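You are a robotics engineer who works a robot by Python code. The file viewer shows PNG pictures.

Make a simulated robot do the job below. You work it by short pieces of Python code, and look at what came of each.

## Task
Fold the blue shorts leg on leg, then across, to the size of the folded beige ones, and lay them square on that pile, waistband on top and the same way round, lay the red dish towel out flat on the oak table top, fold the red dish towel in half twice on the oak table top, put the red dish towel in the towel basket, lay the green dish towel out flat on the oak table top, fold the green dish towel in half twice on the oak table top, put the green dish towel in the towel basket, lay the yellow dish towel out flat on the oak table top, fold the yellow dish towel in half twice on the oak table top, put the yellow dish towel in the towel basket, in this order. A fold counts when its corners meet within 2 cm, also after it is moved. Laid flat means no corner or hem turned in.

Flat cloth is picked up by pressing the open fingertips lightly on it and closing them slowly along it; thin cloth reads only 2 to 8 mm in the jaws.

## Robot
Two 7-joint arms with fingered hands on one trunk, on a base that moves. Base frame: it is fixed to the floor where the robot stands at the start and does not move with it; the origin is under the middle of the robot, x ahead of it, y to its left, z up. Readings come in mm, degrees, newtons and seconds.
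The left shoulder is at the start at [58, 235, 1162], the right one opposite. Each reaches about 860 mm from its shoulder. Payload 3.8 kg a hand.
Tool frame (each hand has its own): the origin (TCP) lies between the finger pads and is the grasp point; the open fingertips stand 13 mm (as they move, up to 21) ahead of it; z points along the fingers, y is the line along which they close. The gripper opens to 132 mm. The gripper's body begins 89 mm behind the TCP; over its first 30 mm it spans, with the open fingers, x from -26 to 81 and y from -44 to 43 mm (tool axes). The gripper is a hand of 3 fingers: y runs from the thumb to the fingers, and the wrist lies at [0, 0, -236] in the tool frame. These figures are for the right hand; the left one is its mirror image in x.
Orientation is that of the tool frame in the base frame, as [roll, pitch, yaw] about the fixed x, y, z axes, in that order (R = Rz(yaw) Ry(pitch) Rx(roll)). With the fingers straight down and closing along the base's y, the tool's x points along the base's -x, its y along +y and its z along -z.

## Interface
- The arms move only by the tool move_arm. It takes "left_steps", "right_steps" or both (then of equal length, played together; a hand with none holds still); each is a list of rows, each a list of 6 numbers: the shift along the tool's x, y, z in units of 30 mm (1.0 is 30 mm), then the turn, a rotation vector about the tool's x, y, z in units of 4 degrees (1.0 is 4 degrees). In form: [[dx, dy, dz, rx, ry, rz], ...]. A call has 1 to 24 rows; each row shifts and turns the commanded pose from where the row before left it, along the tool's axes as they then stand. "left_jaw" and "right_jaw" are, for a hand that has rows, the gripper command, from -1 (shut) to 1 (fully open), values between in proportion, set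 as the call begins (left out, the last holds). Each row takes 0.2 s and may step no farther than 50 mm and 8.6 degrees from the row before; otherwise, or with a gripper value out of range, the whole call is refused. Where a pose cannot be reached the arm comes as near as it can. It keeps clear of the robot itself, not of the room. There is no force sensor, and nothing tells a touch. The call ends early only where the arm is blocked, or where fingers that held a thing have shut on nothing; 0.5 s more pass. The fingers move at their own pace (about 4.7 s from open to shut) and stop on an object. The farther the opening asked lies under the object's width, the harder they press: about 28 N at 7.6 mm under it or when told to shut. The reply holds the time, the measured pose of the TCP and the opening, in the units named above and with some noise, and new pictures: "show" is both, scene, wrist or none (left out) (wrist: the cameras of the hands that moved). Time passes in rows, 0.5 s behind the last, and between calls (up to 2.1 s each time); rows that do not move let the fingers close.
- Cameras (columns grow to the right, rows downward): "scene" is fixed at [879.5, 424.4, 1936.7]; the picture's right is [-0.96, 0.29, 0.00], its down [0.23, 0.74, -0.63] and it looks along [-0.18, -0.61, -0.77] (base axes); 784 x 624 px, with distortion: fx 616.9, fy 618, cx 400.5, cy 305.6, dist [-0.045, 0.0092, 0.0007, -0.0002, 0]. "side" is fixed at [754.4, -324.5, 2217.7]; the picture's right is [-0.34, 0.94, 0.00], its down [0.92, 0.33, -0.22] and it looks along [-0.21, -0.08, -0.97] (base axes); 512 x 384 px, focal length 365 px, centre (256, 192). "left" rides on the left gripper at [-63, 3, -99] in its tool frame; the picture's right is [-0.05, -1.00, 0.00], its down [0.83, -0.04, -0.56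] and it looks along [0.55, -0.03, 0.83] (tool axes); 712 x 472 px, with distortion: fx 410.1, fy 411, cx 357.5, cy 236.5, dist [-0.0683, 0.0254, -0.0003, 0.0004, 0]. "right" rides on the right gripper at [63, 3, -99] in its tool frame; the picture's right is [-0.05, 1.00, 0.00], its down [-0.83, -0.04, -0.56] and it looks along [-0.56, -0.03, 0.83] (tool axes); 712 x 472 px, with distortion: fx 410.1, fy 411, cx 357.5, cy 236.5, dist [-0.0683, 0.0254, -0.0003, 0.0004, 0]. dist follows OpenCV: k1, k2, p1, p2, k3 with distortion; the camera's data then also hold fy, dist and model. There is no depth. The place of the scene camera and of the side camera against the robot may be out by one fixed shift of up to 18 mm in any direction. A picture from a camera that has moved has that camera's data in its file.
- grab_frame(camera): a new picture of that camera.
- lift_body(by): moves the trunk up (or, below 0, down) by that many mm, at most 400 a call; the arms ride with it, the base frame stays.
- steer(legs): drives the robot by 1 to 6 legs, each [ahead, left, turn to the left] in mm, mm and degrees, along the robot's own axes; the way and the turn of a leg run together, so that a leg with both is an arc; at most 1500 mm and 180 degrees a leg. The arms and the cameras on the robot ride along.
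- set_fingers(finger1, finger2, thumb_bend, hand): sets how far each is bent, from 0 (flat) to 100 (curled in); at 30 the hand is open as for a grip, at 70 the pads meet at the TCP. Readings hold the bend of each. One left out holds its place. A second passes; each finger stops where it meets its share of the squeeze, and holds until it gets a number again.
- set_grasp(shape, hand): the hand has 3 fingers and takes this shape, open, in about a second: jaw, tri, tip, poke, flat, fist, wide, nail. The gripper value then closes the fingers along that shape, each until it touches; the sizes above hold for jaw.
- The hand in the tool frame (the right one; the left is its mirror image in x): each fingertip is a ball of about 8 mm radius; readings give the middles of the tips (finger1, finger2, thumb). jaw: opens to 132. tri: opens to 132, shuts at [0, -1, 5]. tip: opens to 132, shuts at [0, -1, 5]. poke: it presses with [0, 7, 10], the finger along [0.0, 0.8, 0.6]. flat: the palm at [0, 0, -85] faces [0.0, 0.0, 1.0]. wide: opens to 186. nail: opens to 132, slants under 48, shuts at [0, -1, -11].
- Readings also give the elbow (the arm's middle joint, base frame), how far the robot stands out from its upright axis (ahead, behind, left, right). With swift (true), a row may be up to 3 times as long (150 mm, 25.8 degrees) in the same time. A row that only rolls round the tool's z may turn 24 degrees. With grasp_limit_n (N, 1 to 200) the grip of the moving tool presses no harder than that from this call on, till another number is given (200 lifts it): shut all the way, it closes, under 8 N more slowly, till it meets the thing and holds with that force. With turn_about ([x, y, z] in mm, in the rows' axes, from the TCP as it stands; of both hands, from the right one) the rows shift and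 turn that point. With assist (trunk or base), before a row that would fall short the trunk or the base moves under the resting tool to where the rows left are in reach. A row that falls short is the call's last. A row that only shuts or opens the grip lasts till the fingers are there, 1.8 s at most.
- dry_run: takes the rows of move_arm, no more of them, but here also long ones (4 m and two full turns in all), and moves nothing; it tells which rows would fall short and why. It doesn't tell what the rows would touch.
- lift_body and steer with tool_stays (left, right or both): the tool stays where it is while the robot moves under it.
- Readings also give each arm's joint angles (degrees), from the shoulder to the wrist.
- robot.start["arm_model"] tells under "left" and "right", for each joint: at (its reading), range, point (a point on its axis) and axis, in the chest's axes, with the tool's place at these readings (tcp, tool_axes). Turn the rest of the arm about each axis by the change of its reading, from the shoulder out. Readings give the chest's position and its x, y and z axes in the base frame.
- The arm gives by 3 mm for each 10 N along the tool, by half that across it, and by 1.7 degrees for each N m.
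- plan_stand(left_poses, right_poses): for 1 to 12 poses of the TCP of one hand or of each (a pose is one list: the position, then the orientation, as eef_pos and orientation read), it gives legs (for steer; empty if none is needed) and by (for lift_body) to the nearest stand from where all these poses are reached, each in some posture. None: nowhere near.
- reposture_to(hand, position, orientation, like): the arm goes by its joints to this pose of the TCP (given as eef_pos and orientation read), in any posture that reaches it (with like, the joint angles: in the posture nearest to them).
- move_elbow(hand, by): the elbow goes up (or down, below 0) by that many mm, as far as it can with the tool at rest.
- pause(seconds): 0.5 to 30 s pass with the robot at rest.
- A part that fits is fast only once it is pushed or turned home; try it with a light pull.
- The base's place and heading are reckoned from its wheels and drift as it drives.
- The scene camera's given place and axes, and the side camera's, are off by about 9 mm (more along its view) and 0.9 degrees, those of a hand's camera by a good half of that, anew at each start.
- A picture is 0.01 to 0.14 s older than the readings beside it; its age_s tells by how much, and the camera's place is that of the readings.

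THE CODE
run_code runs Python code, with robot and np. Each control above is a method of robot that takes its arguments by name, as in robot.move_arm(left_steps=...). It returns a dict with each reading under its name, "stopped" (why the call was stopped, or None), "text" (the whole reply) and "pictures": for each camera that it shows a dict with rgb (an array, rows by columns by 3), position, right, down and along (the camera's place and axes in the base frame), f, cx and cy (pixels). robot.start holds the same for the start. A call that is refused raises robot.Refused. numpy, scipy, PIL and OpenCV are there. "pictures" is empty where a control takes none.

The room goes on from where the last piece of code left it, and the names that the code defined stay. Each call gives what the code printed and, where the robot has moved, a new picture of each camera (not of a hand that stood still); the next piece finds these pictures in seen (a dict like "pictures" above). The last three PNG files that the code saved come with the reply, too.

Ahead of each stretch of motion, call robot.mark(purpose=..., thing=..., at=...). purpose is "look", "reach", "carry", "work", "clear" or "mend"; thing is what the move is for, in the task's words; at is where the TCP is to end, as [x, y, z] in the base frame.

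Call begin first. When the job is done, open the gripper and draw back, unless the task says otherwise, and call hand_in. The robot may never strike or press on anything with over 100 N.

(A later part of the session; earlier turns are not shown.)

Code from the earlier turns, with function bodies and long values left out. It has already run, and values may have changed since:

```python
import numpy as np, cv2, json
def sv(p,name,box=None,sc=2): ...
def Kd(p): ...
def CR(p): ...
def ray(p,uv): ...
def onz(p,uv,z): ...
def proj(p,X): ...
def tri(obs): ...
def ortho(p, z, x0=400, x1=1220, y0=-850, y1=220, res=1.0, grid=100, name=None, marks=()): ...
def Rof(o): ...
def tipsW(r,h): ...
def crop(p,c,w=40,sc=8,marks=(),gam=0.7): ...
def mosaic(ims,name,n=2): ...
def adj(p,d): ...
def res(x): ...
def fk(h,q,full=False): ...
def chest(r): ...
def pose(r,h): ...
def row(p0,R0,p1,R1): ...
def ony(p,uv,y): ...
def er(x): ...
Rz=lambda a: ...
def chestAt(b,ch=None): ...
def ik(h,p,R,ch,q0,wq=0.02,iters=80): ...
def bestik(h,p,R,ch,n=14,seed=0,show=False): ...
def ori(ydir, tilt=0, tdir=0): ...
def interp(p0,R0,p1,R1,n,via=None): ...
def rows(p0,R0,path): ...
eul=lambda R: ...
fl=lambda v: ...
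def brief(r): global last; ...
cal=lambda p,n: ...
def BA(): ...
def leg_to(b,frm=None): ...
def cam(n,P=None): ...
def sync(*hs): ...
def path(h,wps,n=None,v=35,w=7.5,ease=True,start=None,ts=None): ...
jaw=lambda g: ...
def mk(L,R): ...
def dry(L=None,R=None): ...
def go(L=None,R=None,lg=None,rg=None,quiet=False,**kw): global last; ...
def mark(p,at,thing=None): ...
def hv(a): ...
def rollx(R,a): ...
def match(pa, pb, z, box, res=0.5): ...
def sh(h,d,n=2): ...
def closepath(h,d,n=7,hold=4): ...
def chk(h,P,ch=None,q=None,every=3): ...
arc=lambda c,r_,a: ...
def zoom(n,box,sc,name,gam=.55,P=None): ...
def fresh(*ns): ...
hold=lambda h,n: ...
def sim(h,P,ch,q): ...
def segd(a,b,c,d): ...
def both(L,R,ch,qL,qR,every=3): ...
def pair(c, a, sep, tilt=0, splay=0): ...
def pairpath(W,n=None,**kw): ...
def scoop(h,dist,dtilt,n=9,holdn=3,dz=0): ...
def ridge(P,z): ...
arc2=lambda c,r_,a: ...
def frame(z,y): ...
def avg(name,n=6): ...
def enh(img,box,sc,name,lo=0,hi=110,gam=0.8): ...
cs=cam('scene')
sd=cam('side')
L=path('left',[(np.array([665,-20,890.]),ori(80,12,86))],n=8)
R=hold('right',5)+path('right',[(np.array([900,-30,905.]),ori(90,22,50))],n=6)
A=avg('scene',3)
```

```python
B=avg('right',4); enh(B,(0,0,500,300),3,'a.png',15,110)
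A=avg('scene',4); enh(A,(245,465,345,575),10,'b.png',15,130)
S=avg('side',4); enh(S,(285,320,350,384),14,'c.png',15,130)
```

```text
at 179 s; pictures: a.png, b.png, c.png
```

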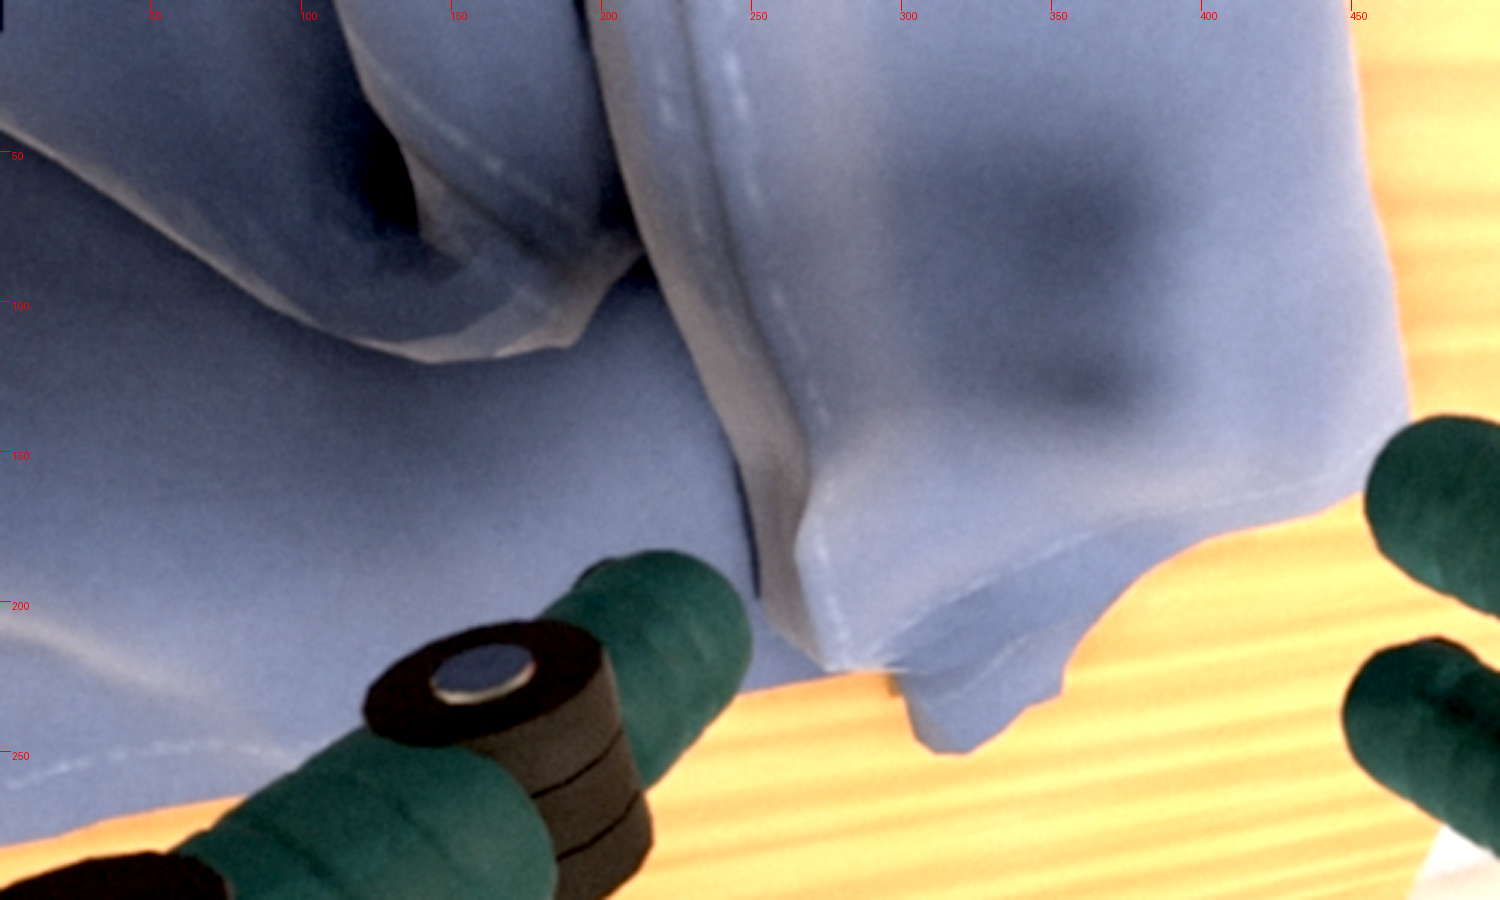

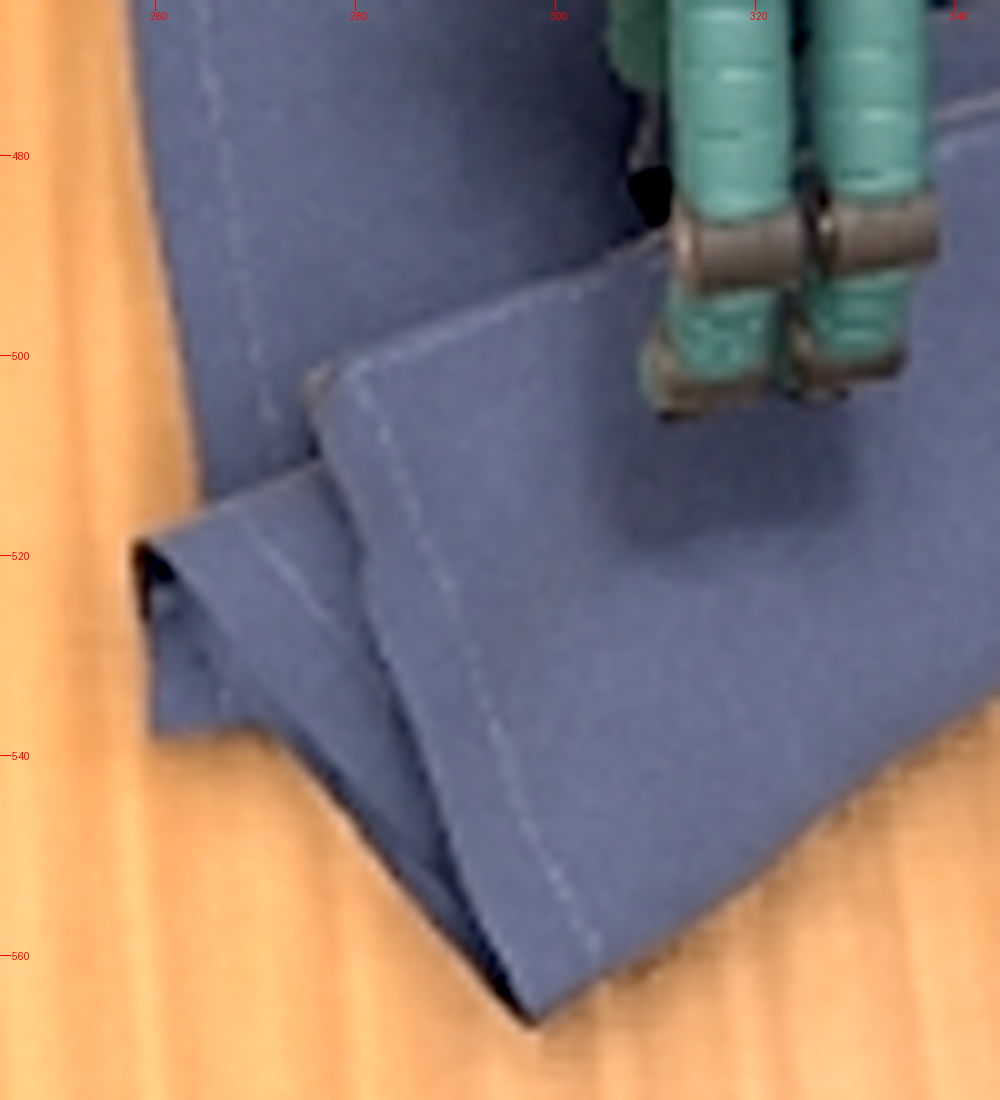

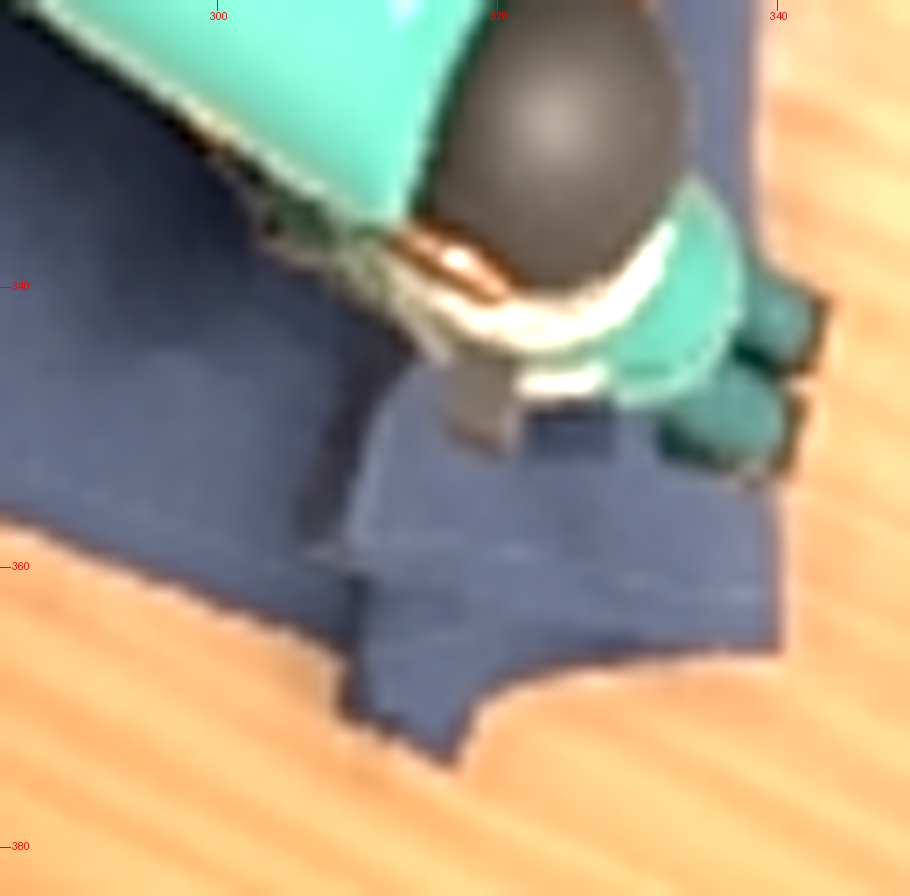

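```python
cs=cam('scene'); sd=cam('side'); cr=cam('right')
print('corner',tri([(cs,(276,503)),(cr,(276,222))]), tri([(cs,(276,503)),(sd,(308.5,359))]))
print('stitch x',tri([(cs,(279.5,502)),(cr,(273,168))]),tri([(cs,(279.5,502)),(cr,(280,205))]))
print('hem fold top',tri([(cs,(258,519)),(cr,(310,249))]), tri([(cs,(258,519)),(sd,(309,370))]))
print('inner corner',tri([(cs,(260,538)),(cr,(353,231))]),tri([(cs,(260,538)),(sd,(317,374.5))]))
print('fold',tri([(cs,(298,567)),(sd,(340,366))]))
# seam line: intersect right-cam rays with the scene polyline
poly=[(279.5,502),(302,494),(340,478),(352,475),(368,477),(405,463)]
def seamtri(c1,uv,c2,poly,zs=np.arange(800,920,.5)):
    best=None
    P=np.array(poly,float)
    for z in zs:
        X=onz(c1,uv,z); q=np.array(proj(c2,X)).ravel()[:2]
        for a,b in zip(P[:-1],P[1:]):
            t=np.clip((q-a)@(b-a)/((b-a)@(b-a)),0,1); d=np.linalg.norm(a+t*(b-a)-q)
            if best is None or d<best[0]: best=(d,X)
    return np.round(best[1],1),round(best[0],2)
for uv in [(272,130),(260,97),(251,65),(244,25)]: print(uv,seamtri(cr,uv,cs,poly))
print('crotch', np.round(onz(cr,(150,120),815)), np.round(onz(cr,(190,115),815)))
```

```text
corner (array([971. , -47.2, 825. ]), [2.417701299240964, 2.4177012992408473]) (array([970.3, -44. , 826.9]), [0.5157983843212801, 0.5157983843213048])
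stitch x (array([961.8, -49.3, 800.8]), [6.399035730646027, 6.399035730645966]) (array([963.5, -45.5, 823.2]), [0.16813888734024426, 0.16813888734035656])
hem fold top (array([1008.2,  -30.6,  815.9]), [2.5802161373444323, 2.580216137344426]) (array([1006.8,  -28.6,  814.3]), [0.4121638338841952, 0.4121638338839564])
inner corner (array([1011.8,    0.1,  805.4]), [3.279725798479874, 3.2797257984797326]) (array([1010.7,    4. ,  808.1]), [1.047370846627861, 1.0473708466279454])
fold (array([955.4,  72.3, 808.1]), [1.8191552474248132, 1.819155247424623])
(272, 130) (array([908.3, -43.3, 841. ]), np.float64(0.01))
(260, 97) (array([894. , -45.4, 841. ]), np.float64(0.01))
(251, 65) (array([881. , -46.4, 843. ]), np.float64(0.02))
(244, 25) (array([866.2, -46.3, 848.5]), np.float64(0.05))
crotch [910. -91. 815.] [911. -75. 815.]
at 179 s; pictures: none, as the robot has not moved
```

```python
poly=[(279.5,502),(284,514),(290,527),(294,540),(299,551),(304,559)]
for uv in [(296,213),(320,196),(350,183),(375,174),(400,168),(435,163)]: print(uv,seamtri(cr,uv,cs,poly))
poly=[(268,518),(278,528),(284,540)]
for uv in [(317,233),(330,220),(342,211)]: print('2nd',uv,seamtri(cr,uv,cs,poly))
print(tipsW(last,'right'))
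print(cr['position'] if isinstance(cr,dict) and 'position' in cr else cr)
```

```text
(296, 213) (array([962.3, -38.7, 832.5]), np.float64(0.07))
(320, 196) (array([960.4, -24.7, 826. ]), np.float64(0.13))
(350, 183) (array([956.7,  -8.4, 825. ]), np.float64(0.05))
(375, 174) (array([953.7,   4.8, 825.5]), np.float64(0.08))
(400, 168) (array([952.2,  18. , 826.5]), np.float64(0.11))
(435, 163) (array([949.6,  35.2, 831. ]), np.float64(0.09))
2nd (317, 233) (array([991.7, -27.9, 821.5]), np.float64(3.15))
2nd (330, 220) (array([986.2, -19.3, 819. ]), np.float64(0.05))
2nd (342, 211) (array([981.7, -11.9, 818.5]), np.float64(0.04))
[[889.3   6.1 907.3]
 [911.7   4.6 913.2]
 [902.4 -64.9 890. ]]
[819.9 -50.1 981. ]
at 179 s; pictures: none, as the robot has not moved
```

```python
Rg=ori(90,11,0); pg=np.array([928,-32,833.])
mark('reach',pg)
R=path('right',[(pg+[-6,0,30],Rg),(pg,Rg)],n=7)
print(dry(None,R))
r=go(None,R)
B=avg('right',2); enh(B,(50,0,650,400),2.5,'a.png',15,110)
A=avg('scene',2); enh(A,(245,440,365,575),8,'b.png',15,130)
```

```text
every row is in reach
True
t 181.0 stopped None base [336.6, -140.0, 5.6] chest [352.0, -141.5, 1148.6] trunk [-444.0, 37.0]
  left [665.8, -21.9, 889.8] [168.0, -1.3, 169.8] gap 0.0 q [103.  44. -83. 126. -92.  92.  -3.] el [ 672.  223. 1176.]
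  right [928.5, -32.2, 832.5] [180.0, 11.1, -179.9] gap 56.2 q [108.  15. -97.  53.  94. -67. -23.] el [ 728. -273. 1150.]
  err right [ 0.5 -0.2 -0.5] [ 0.  -0.1  0.1] gap 56.2 tipz [825.  830.  828.6]
at 181 s; pictures: scene, right, side, a.png, b.png
```

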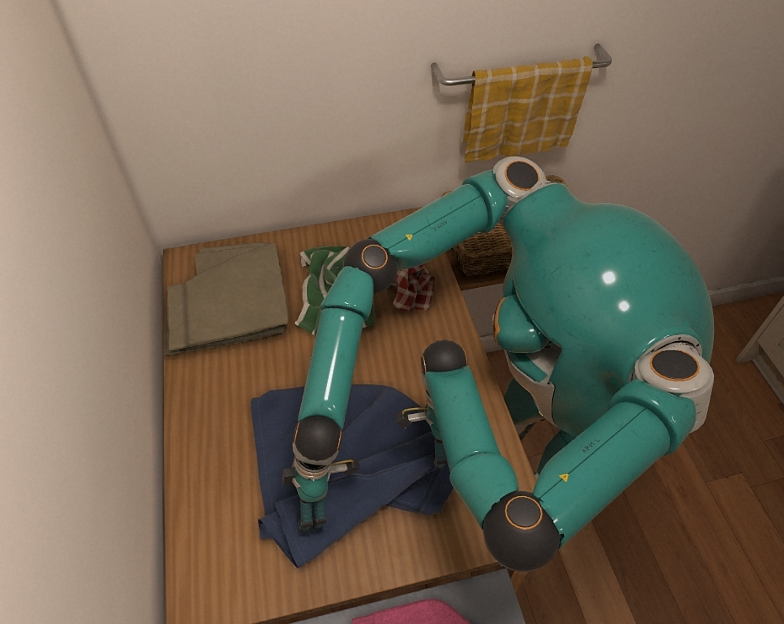

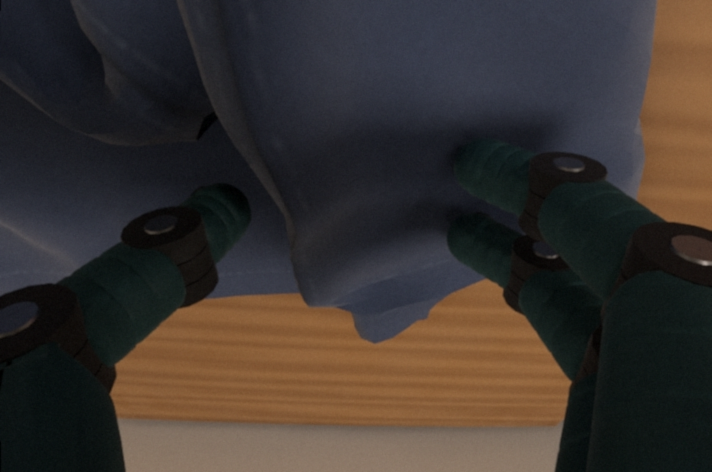

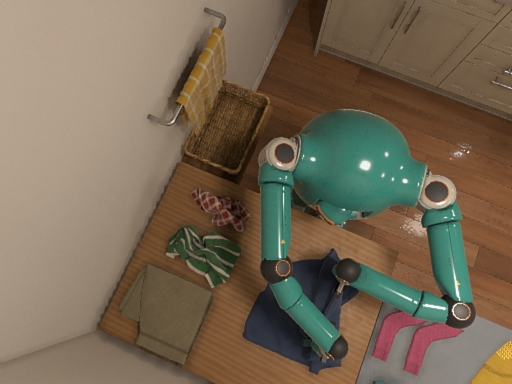

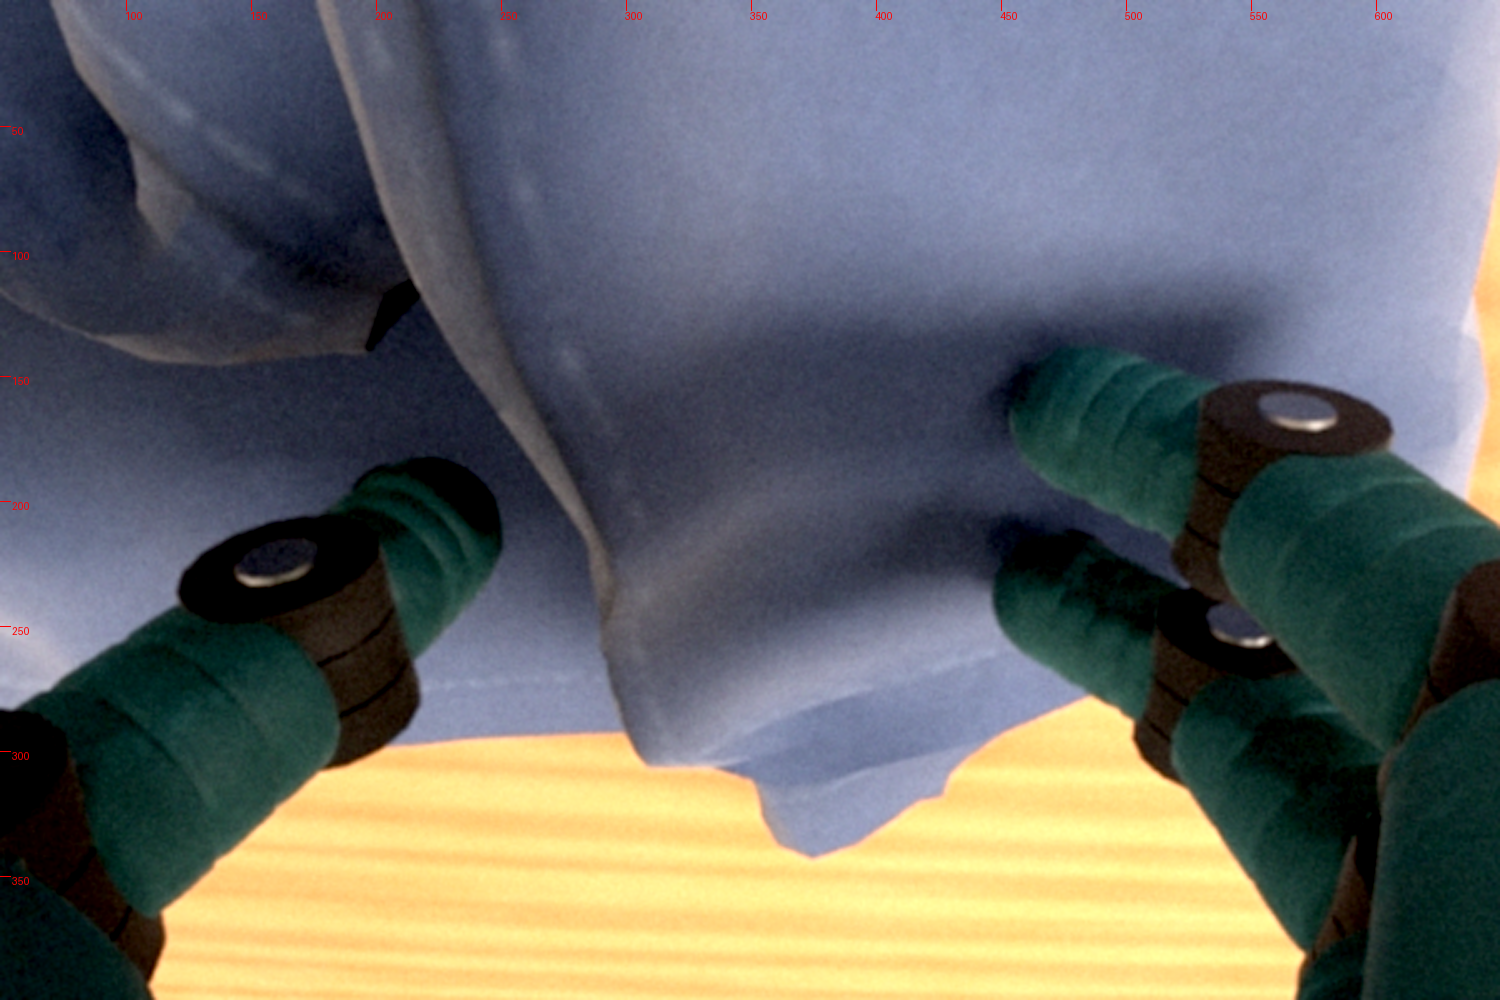

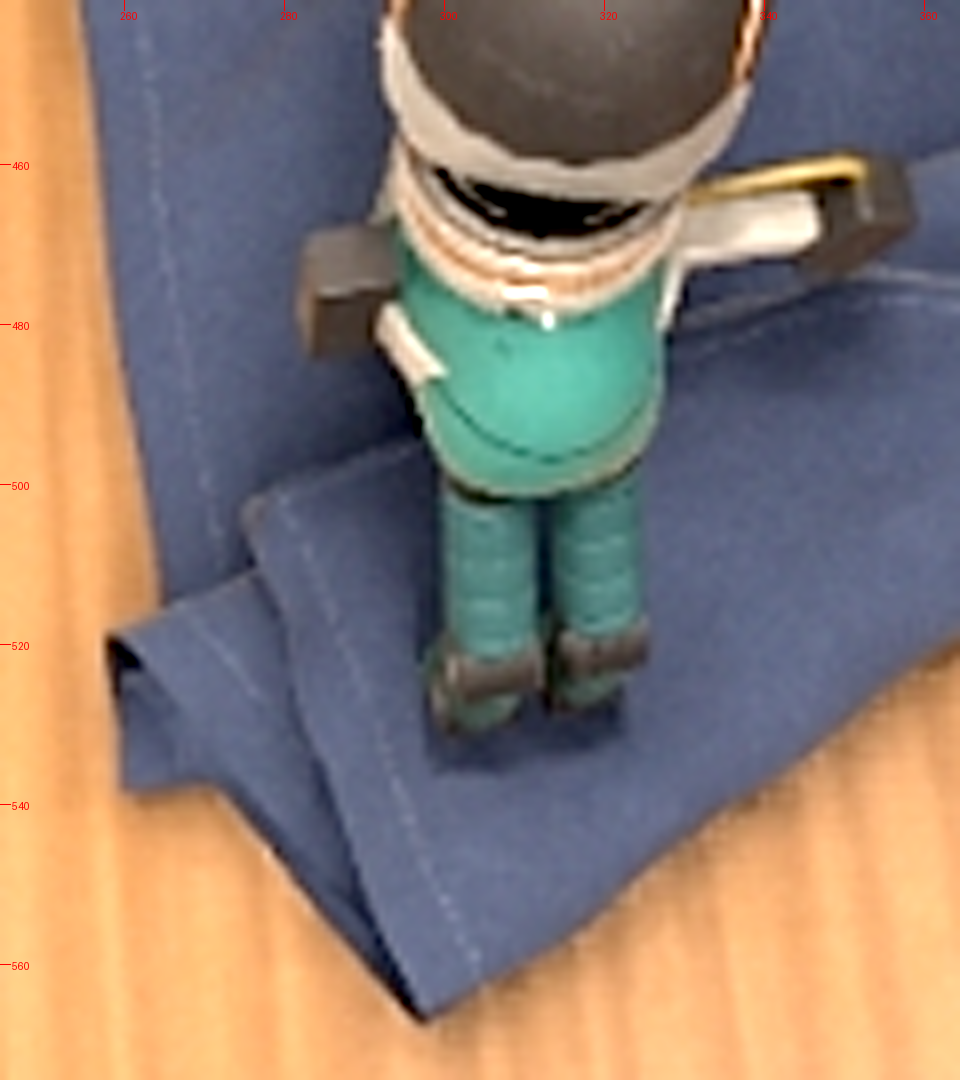

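```python
R=path('right',[(pg+[0,26,-1],Rg)],n=10,ease=False)+hold('right',2)
r=go(None,R,rg=0)
print(last['right_fingertips'])
B=avg('right',2); enh(B,(50,0,650,400),2.5,'a.png',15,110)
A=avg('scene',2); enh(A,(245,440,365,575),8,'b.png',15,130)
```

```text
t 184.5 stopped None base [336.6, -140.0, 5.6] chest [351.9, -141.6, 1149.0] trunk [-444.0, 37.0]
  left [665.8, -21.9, 889.7] [168.0, -1.3, 169.8] gap 0.0 q [103.  44. -84. 126. -92.  92.  -3.] el [ 671.  223. 1176.]
  right [929.3, -32.3, 833.5] [180.0, 11.2, -179.9] gap 0.0 q [108.  15. -98.  52.  95. -66. -24.] el [ 728. -272. 1153.]
  err right [ 1.3 -0.3  0.5] [ 0.  -0.2  0.1] gap 0.0 tipz [825.4 830.5 828.3]
[[12.5, 5.7, 5.8], [-11.9, 6.8, 5.4], [0.5, -6.0, 5.2]]
at 185 s; pictures: scene, right, side, a.png, b.png
```

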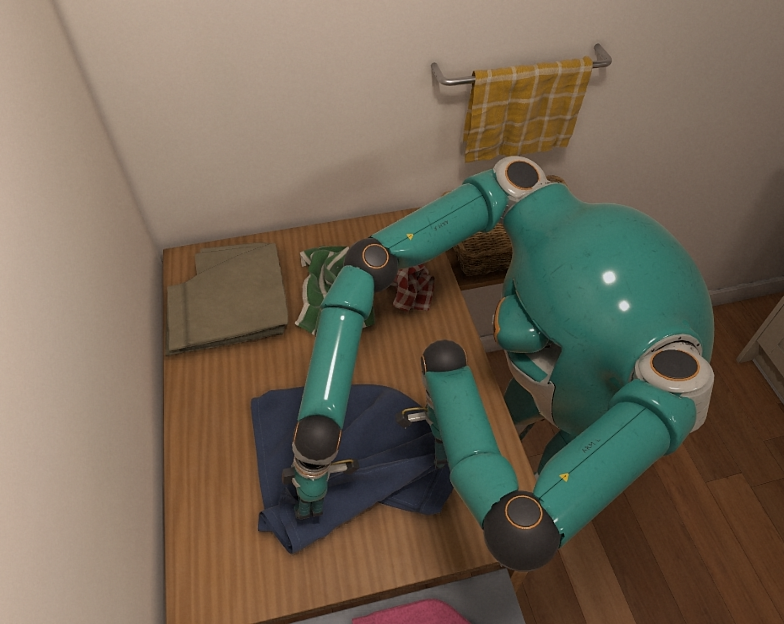

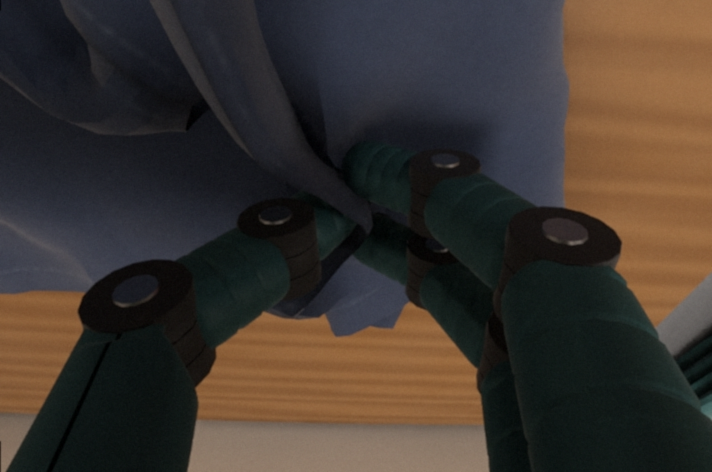

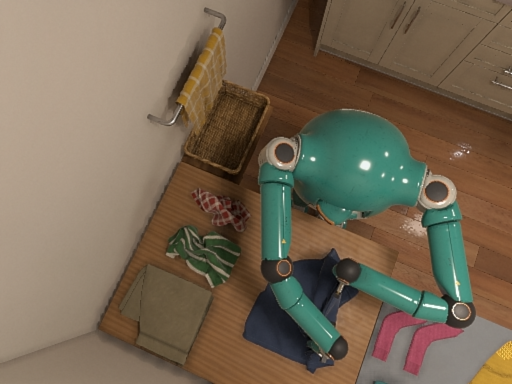

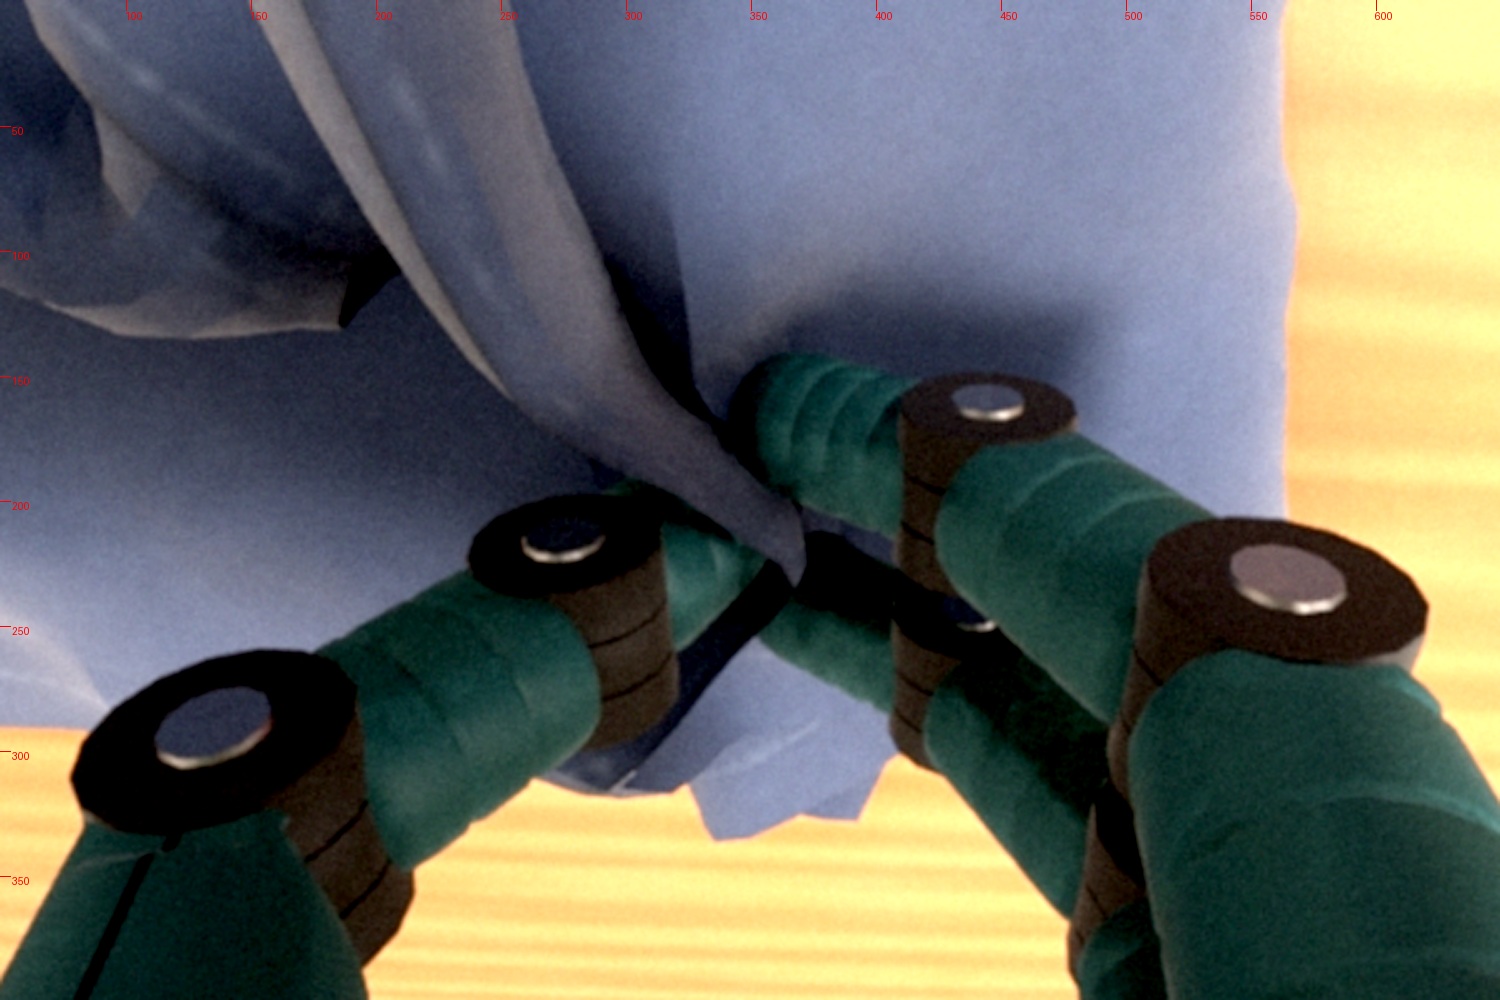

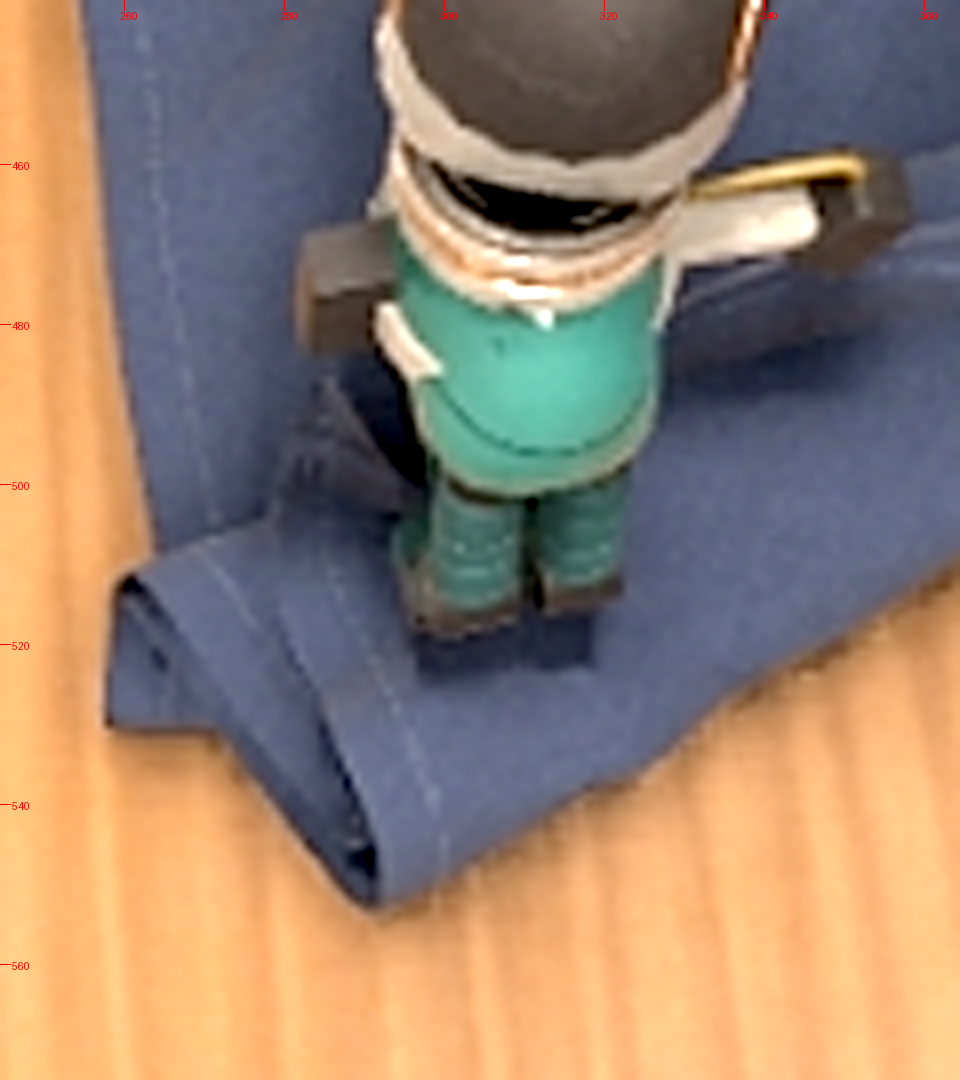

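```python
def tail(P,n): return list(P)+[P[-1]]*n
mark('work',[945,25,1095])
L=path('left',[(np.array([668,-15,945.]),ori(82,12,86)),(np.array([680,12,1040.]),ori(86,12,86))],n=13)
R=path('right',[(np.array([932,-25,915.]),ori(90,15,30)),(np.array([944,27,1092.]),ori(90,28,45))],n=13)
print([round(float(np.linalg.norm(a[0]-b[0]))) for a,b in zip(L,R)])
print(dry(L,R))
r=go(L[:6],R[:6]); print(last['right_fingertips'])
A=avg('scene',2); enh(A,(220,380,520,600),5,'a.png',10,120)
```

```text
[269, 267, 266, 266, 265, 265, 265, 265, 266, 267, 268, 269, 269]
every row is in reach
True
t 186.3 stopped None base [336.6, -140.0, 5.6] chest [351.6, -141.7, 1149.0] trunk [-444.0, 37.0]
  left [670.0, -14.6, 960.8] [168.1, -1.0, 172.3] gap 0.0 q [109.  49. -77. 126. -82.  96.  -3.] el [ 661.  235. 1218.]
  right [935.4, -19.3, 954.6] [169.6, 14.4, 178.9] gap 0.0 q [116.  27. -90.  66.  97. -66. -21.] el [ 734. -321. 1219.]
  err left [ 0.7 -2.   0.6] [-0.   0.3 -0.4] gap 0.0 tipz [955.4 955.8 954.2]
  err right [ 1.1 -0.7  0.5] [ 0.  -0.   0.2] gap 0.0 tipz [947.  953.6 948.5]
[[12.5, 5.7, 5.8], [-11.9, 6.8, 5.4], [0.5, -6.0, 5.2]]
at 187 s; pictures: scene, right, left, side, a.png
```

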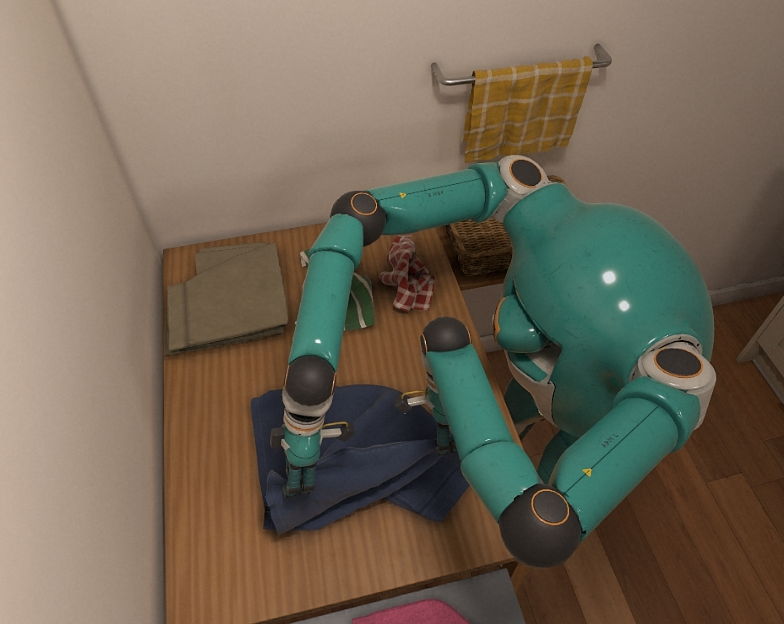

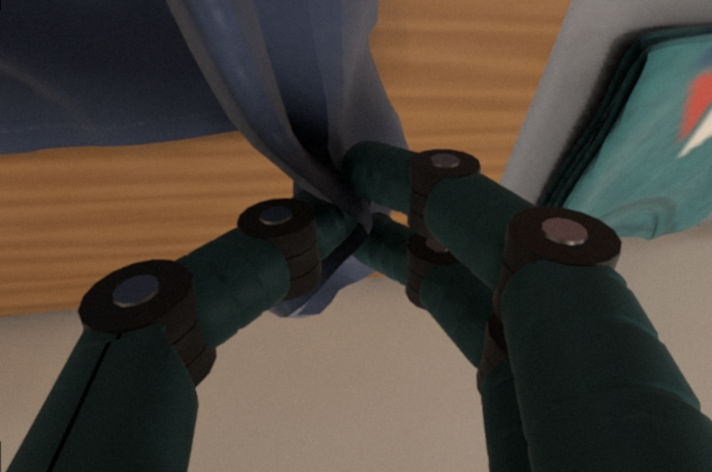

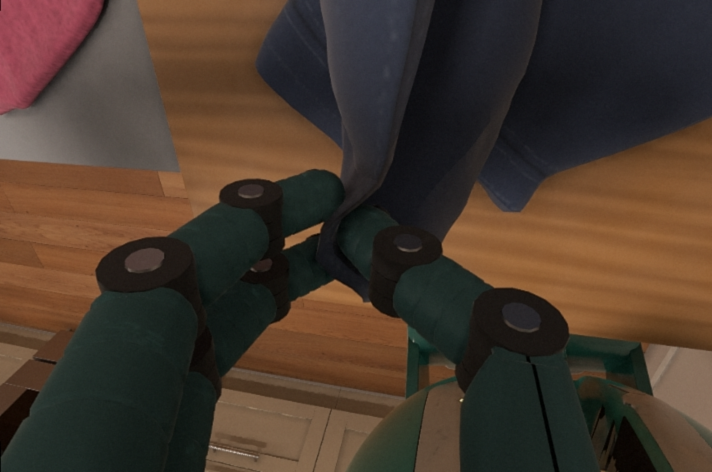

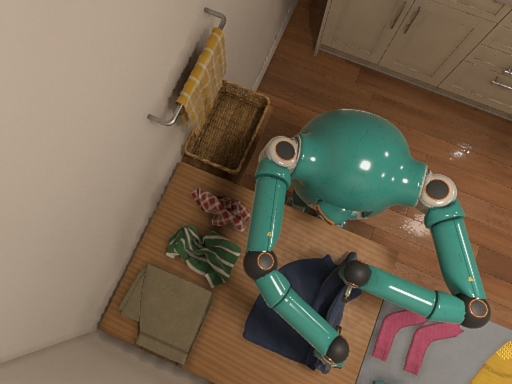

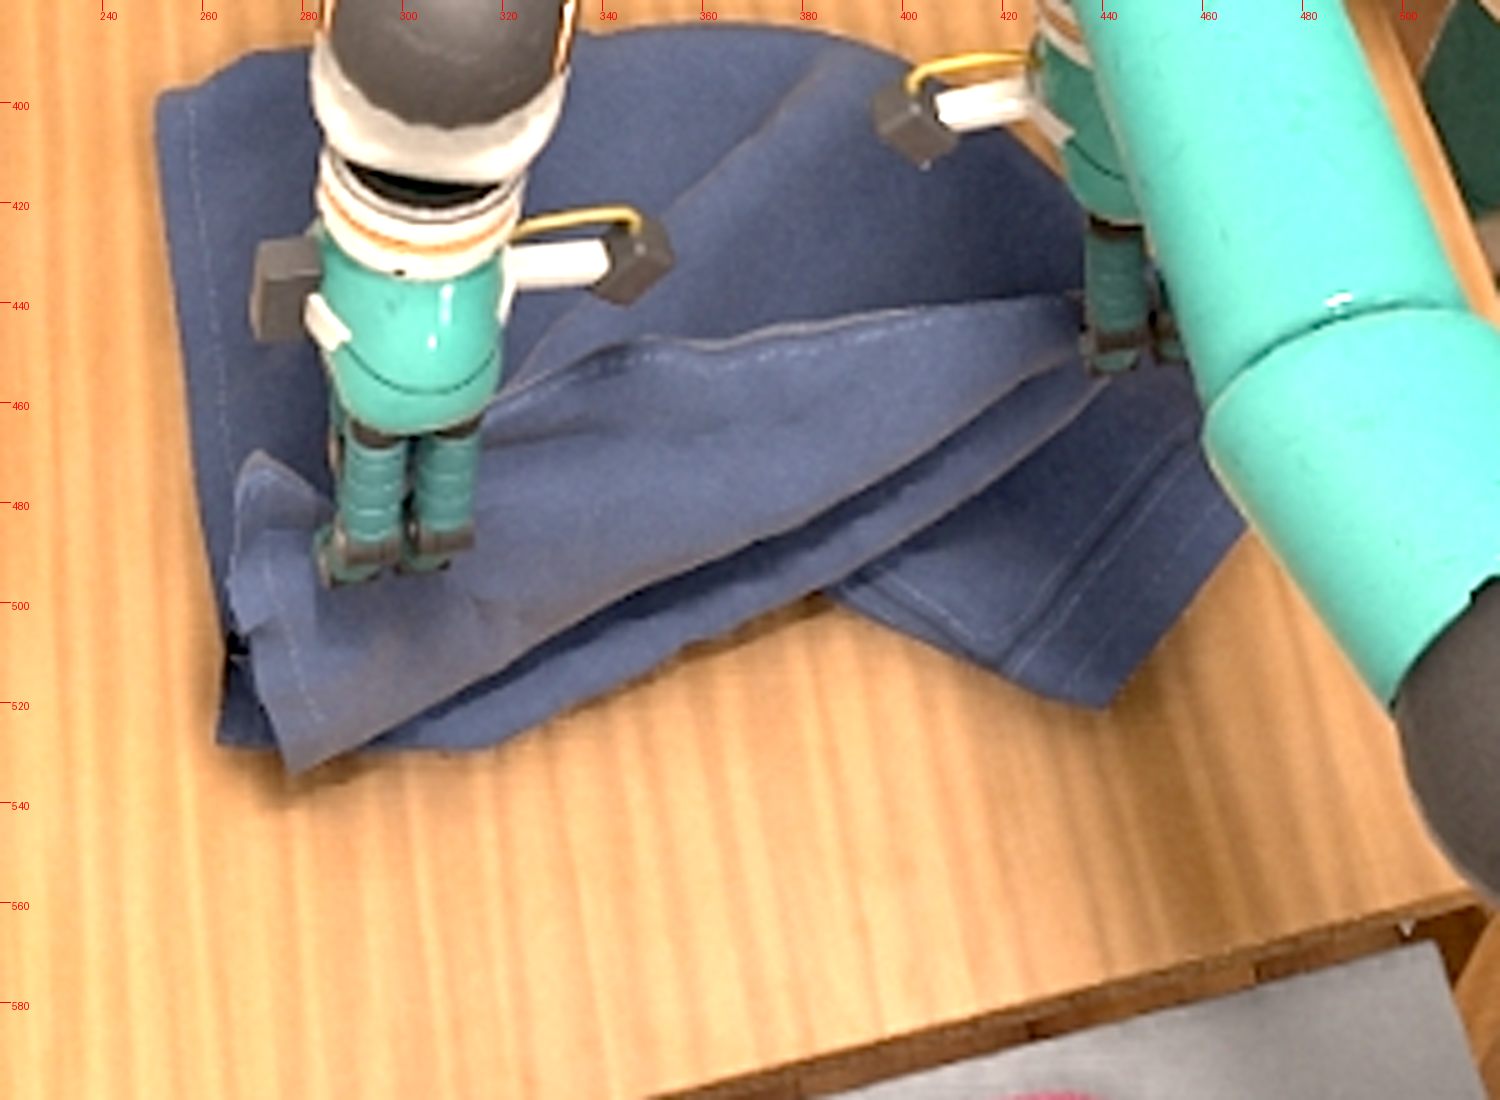

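```python
r=go(L[6:],R[6:]); print(last['right_fingertips'],last['left_fingertips'])
A=avg('scene',2); enh(A,(220,360,520,600),5,'a.png',10,120)
fresh('side'); zoom('side',(220,220,400,384),6,'b.png')
```

```text
t 188.3 stopped None base [336.7, -140.0, 5.6] chest [351.2, -141.6, 1149.7] trunk [-444.0, 37.0]
  left [681.1, 10.3, 1039.5] [167.7, 0.0, 175.8] gap 0.0 q [115.  56. -71. 123. -72. 102.  -7.] el [ 637.  256. 1262.]
  right [945.3, 26.4, 1092.8] [159.4, 19.5, 176.4] gap 0.0 q [124.  27. -83.  60. 100. -68. -23.] el [ 719. -310. 1272.]
  err left [ 1.1 -1.7 -0.5] [ 0.3 -0.  -0.2] gap 0.0 tipz [1033.7 1034.3 1032.8]
  err right [ 1.3 -0.6  0.8] [-0.  -0.1 -0. ] gap 0.0 tipz [1085.4 1094.3 1086.1]
[[12.5, 5.7, 5.8], [-11.9, 6.8, 5.4], [0.5, -6.0, 5.2]] [[-11.4, 5.7, 7.2], [12.2, 4.7, 6.3], [-0.1, -8.5, 5.0]]
at 189 s; pictures: scene, right, left, side, a.png, b.png
```

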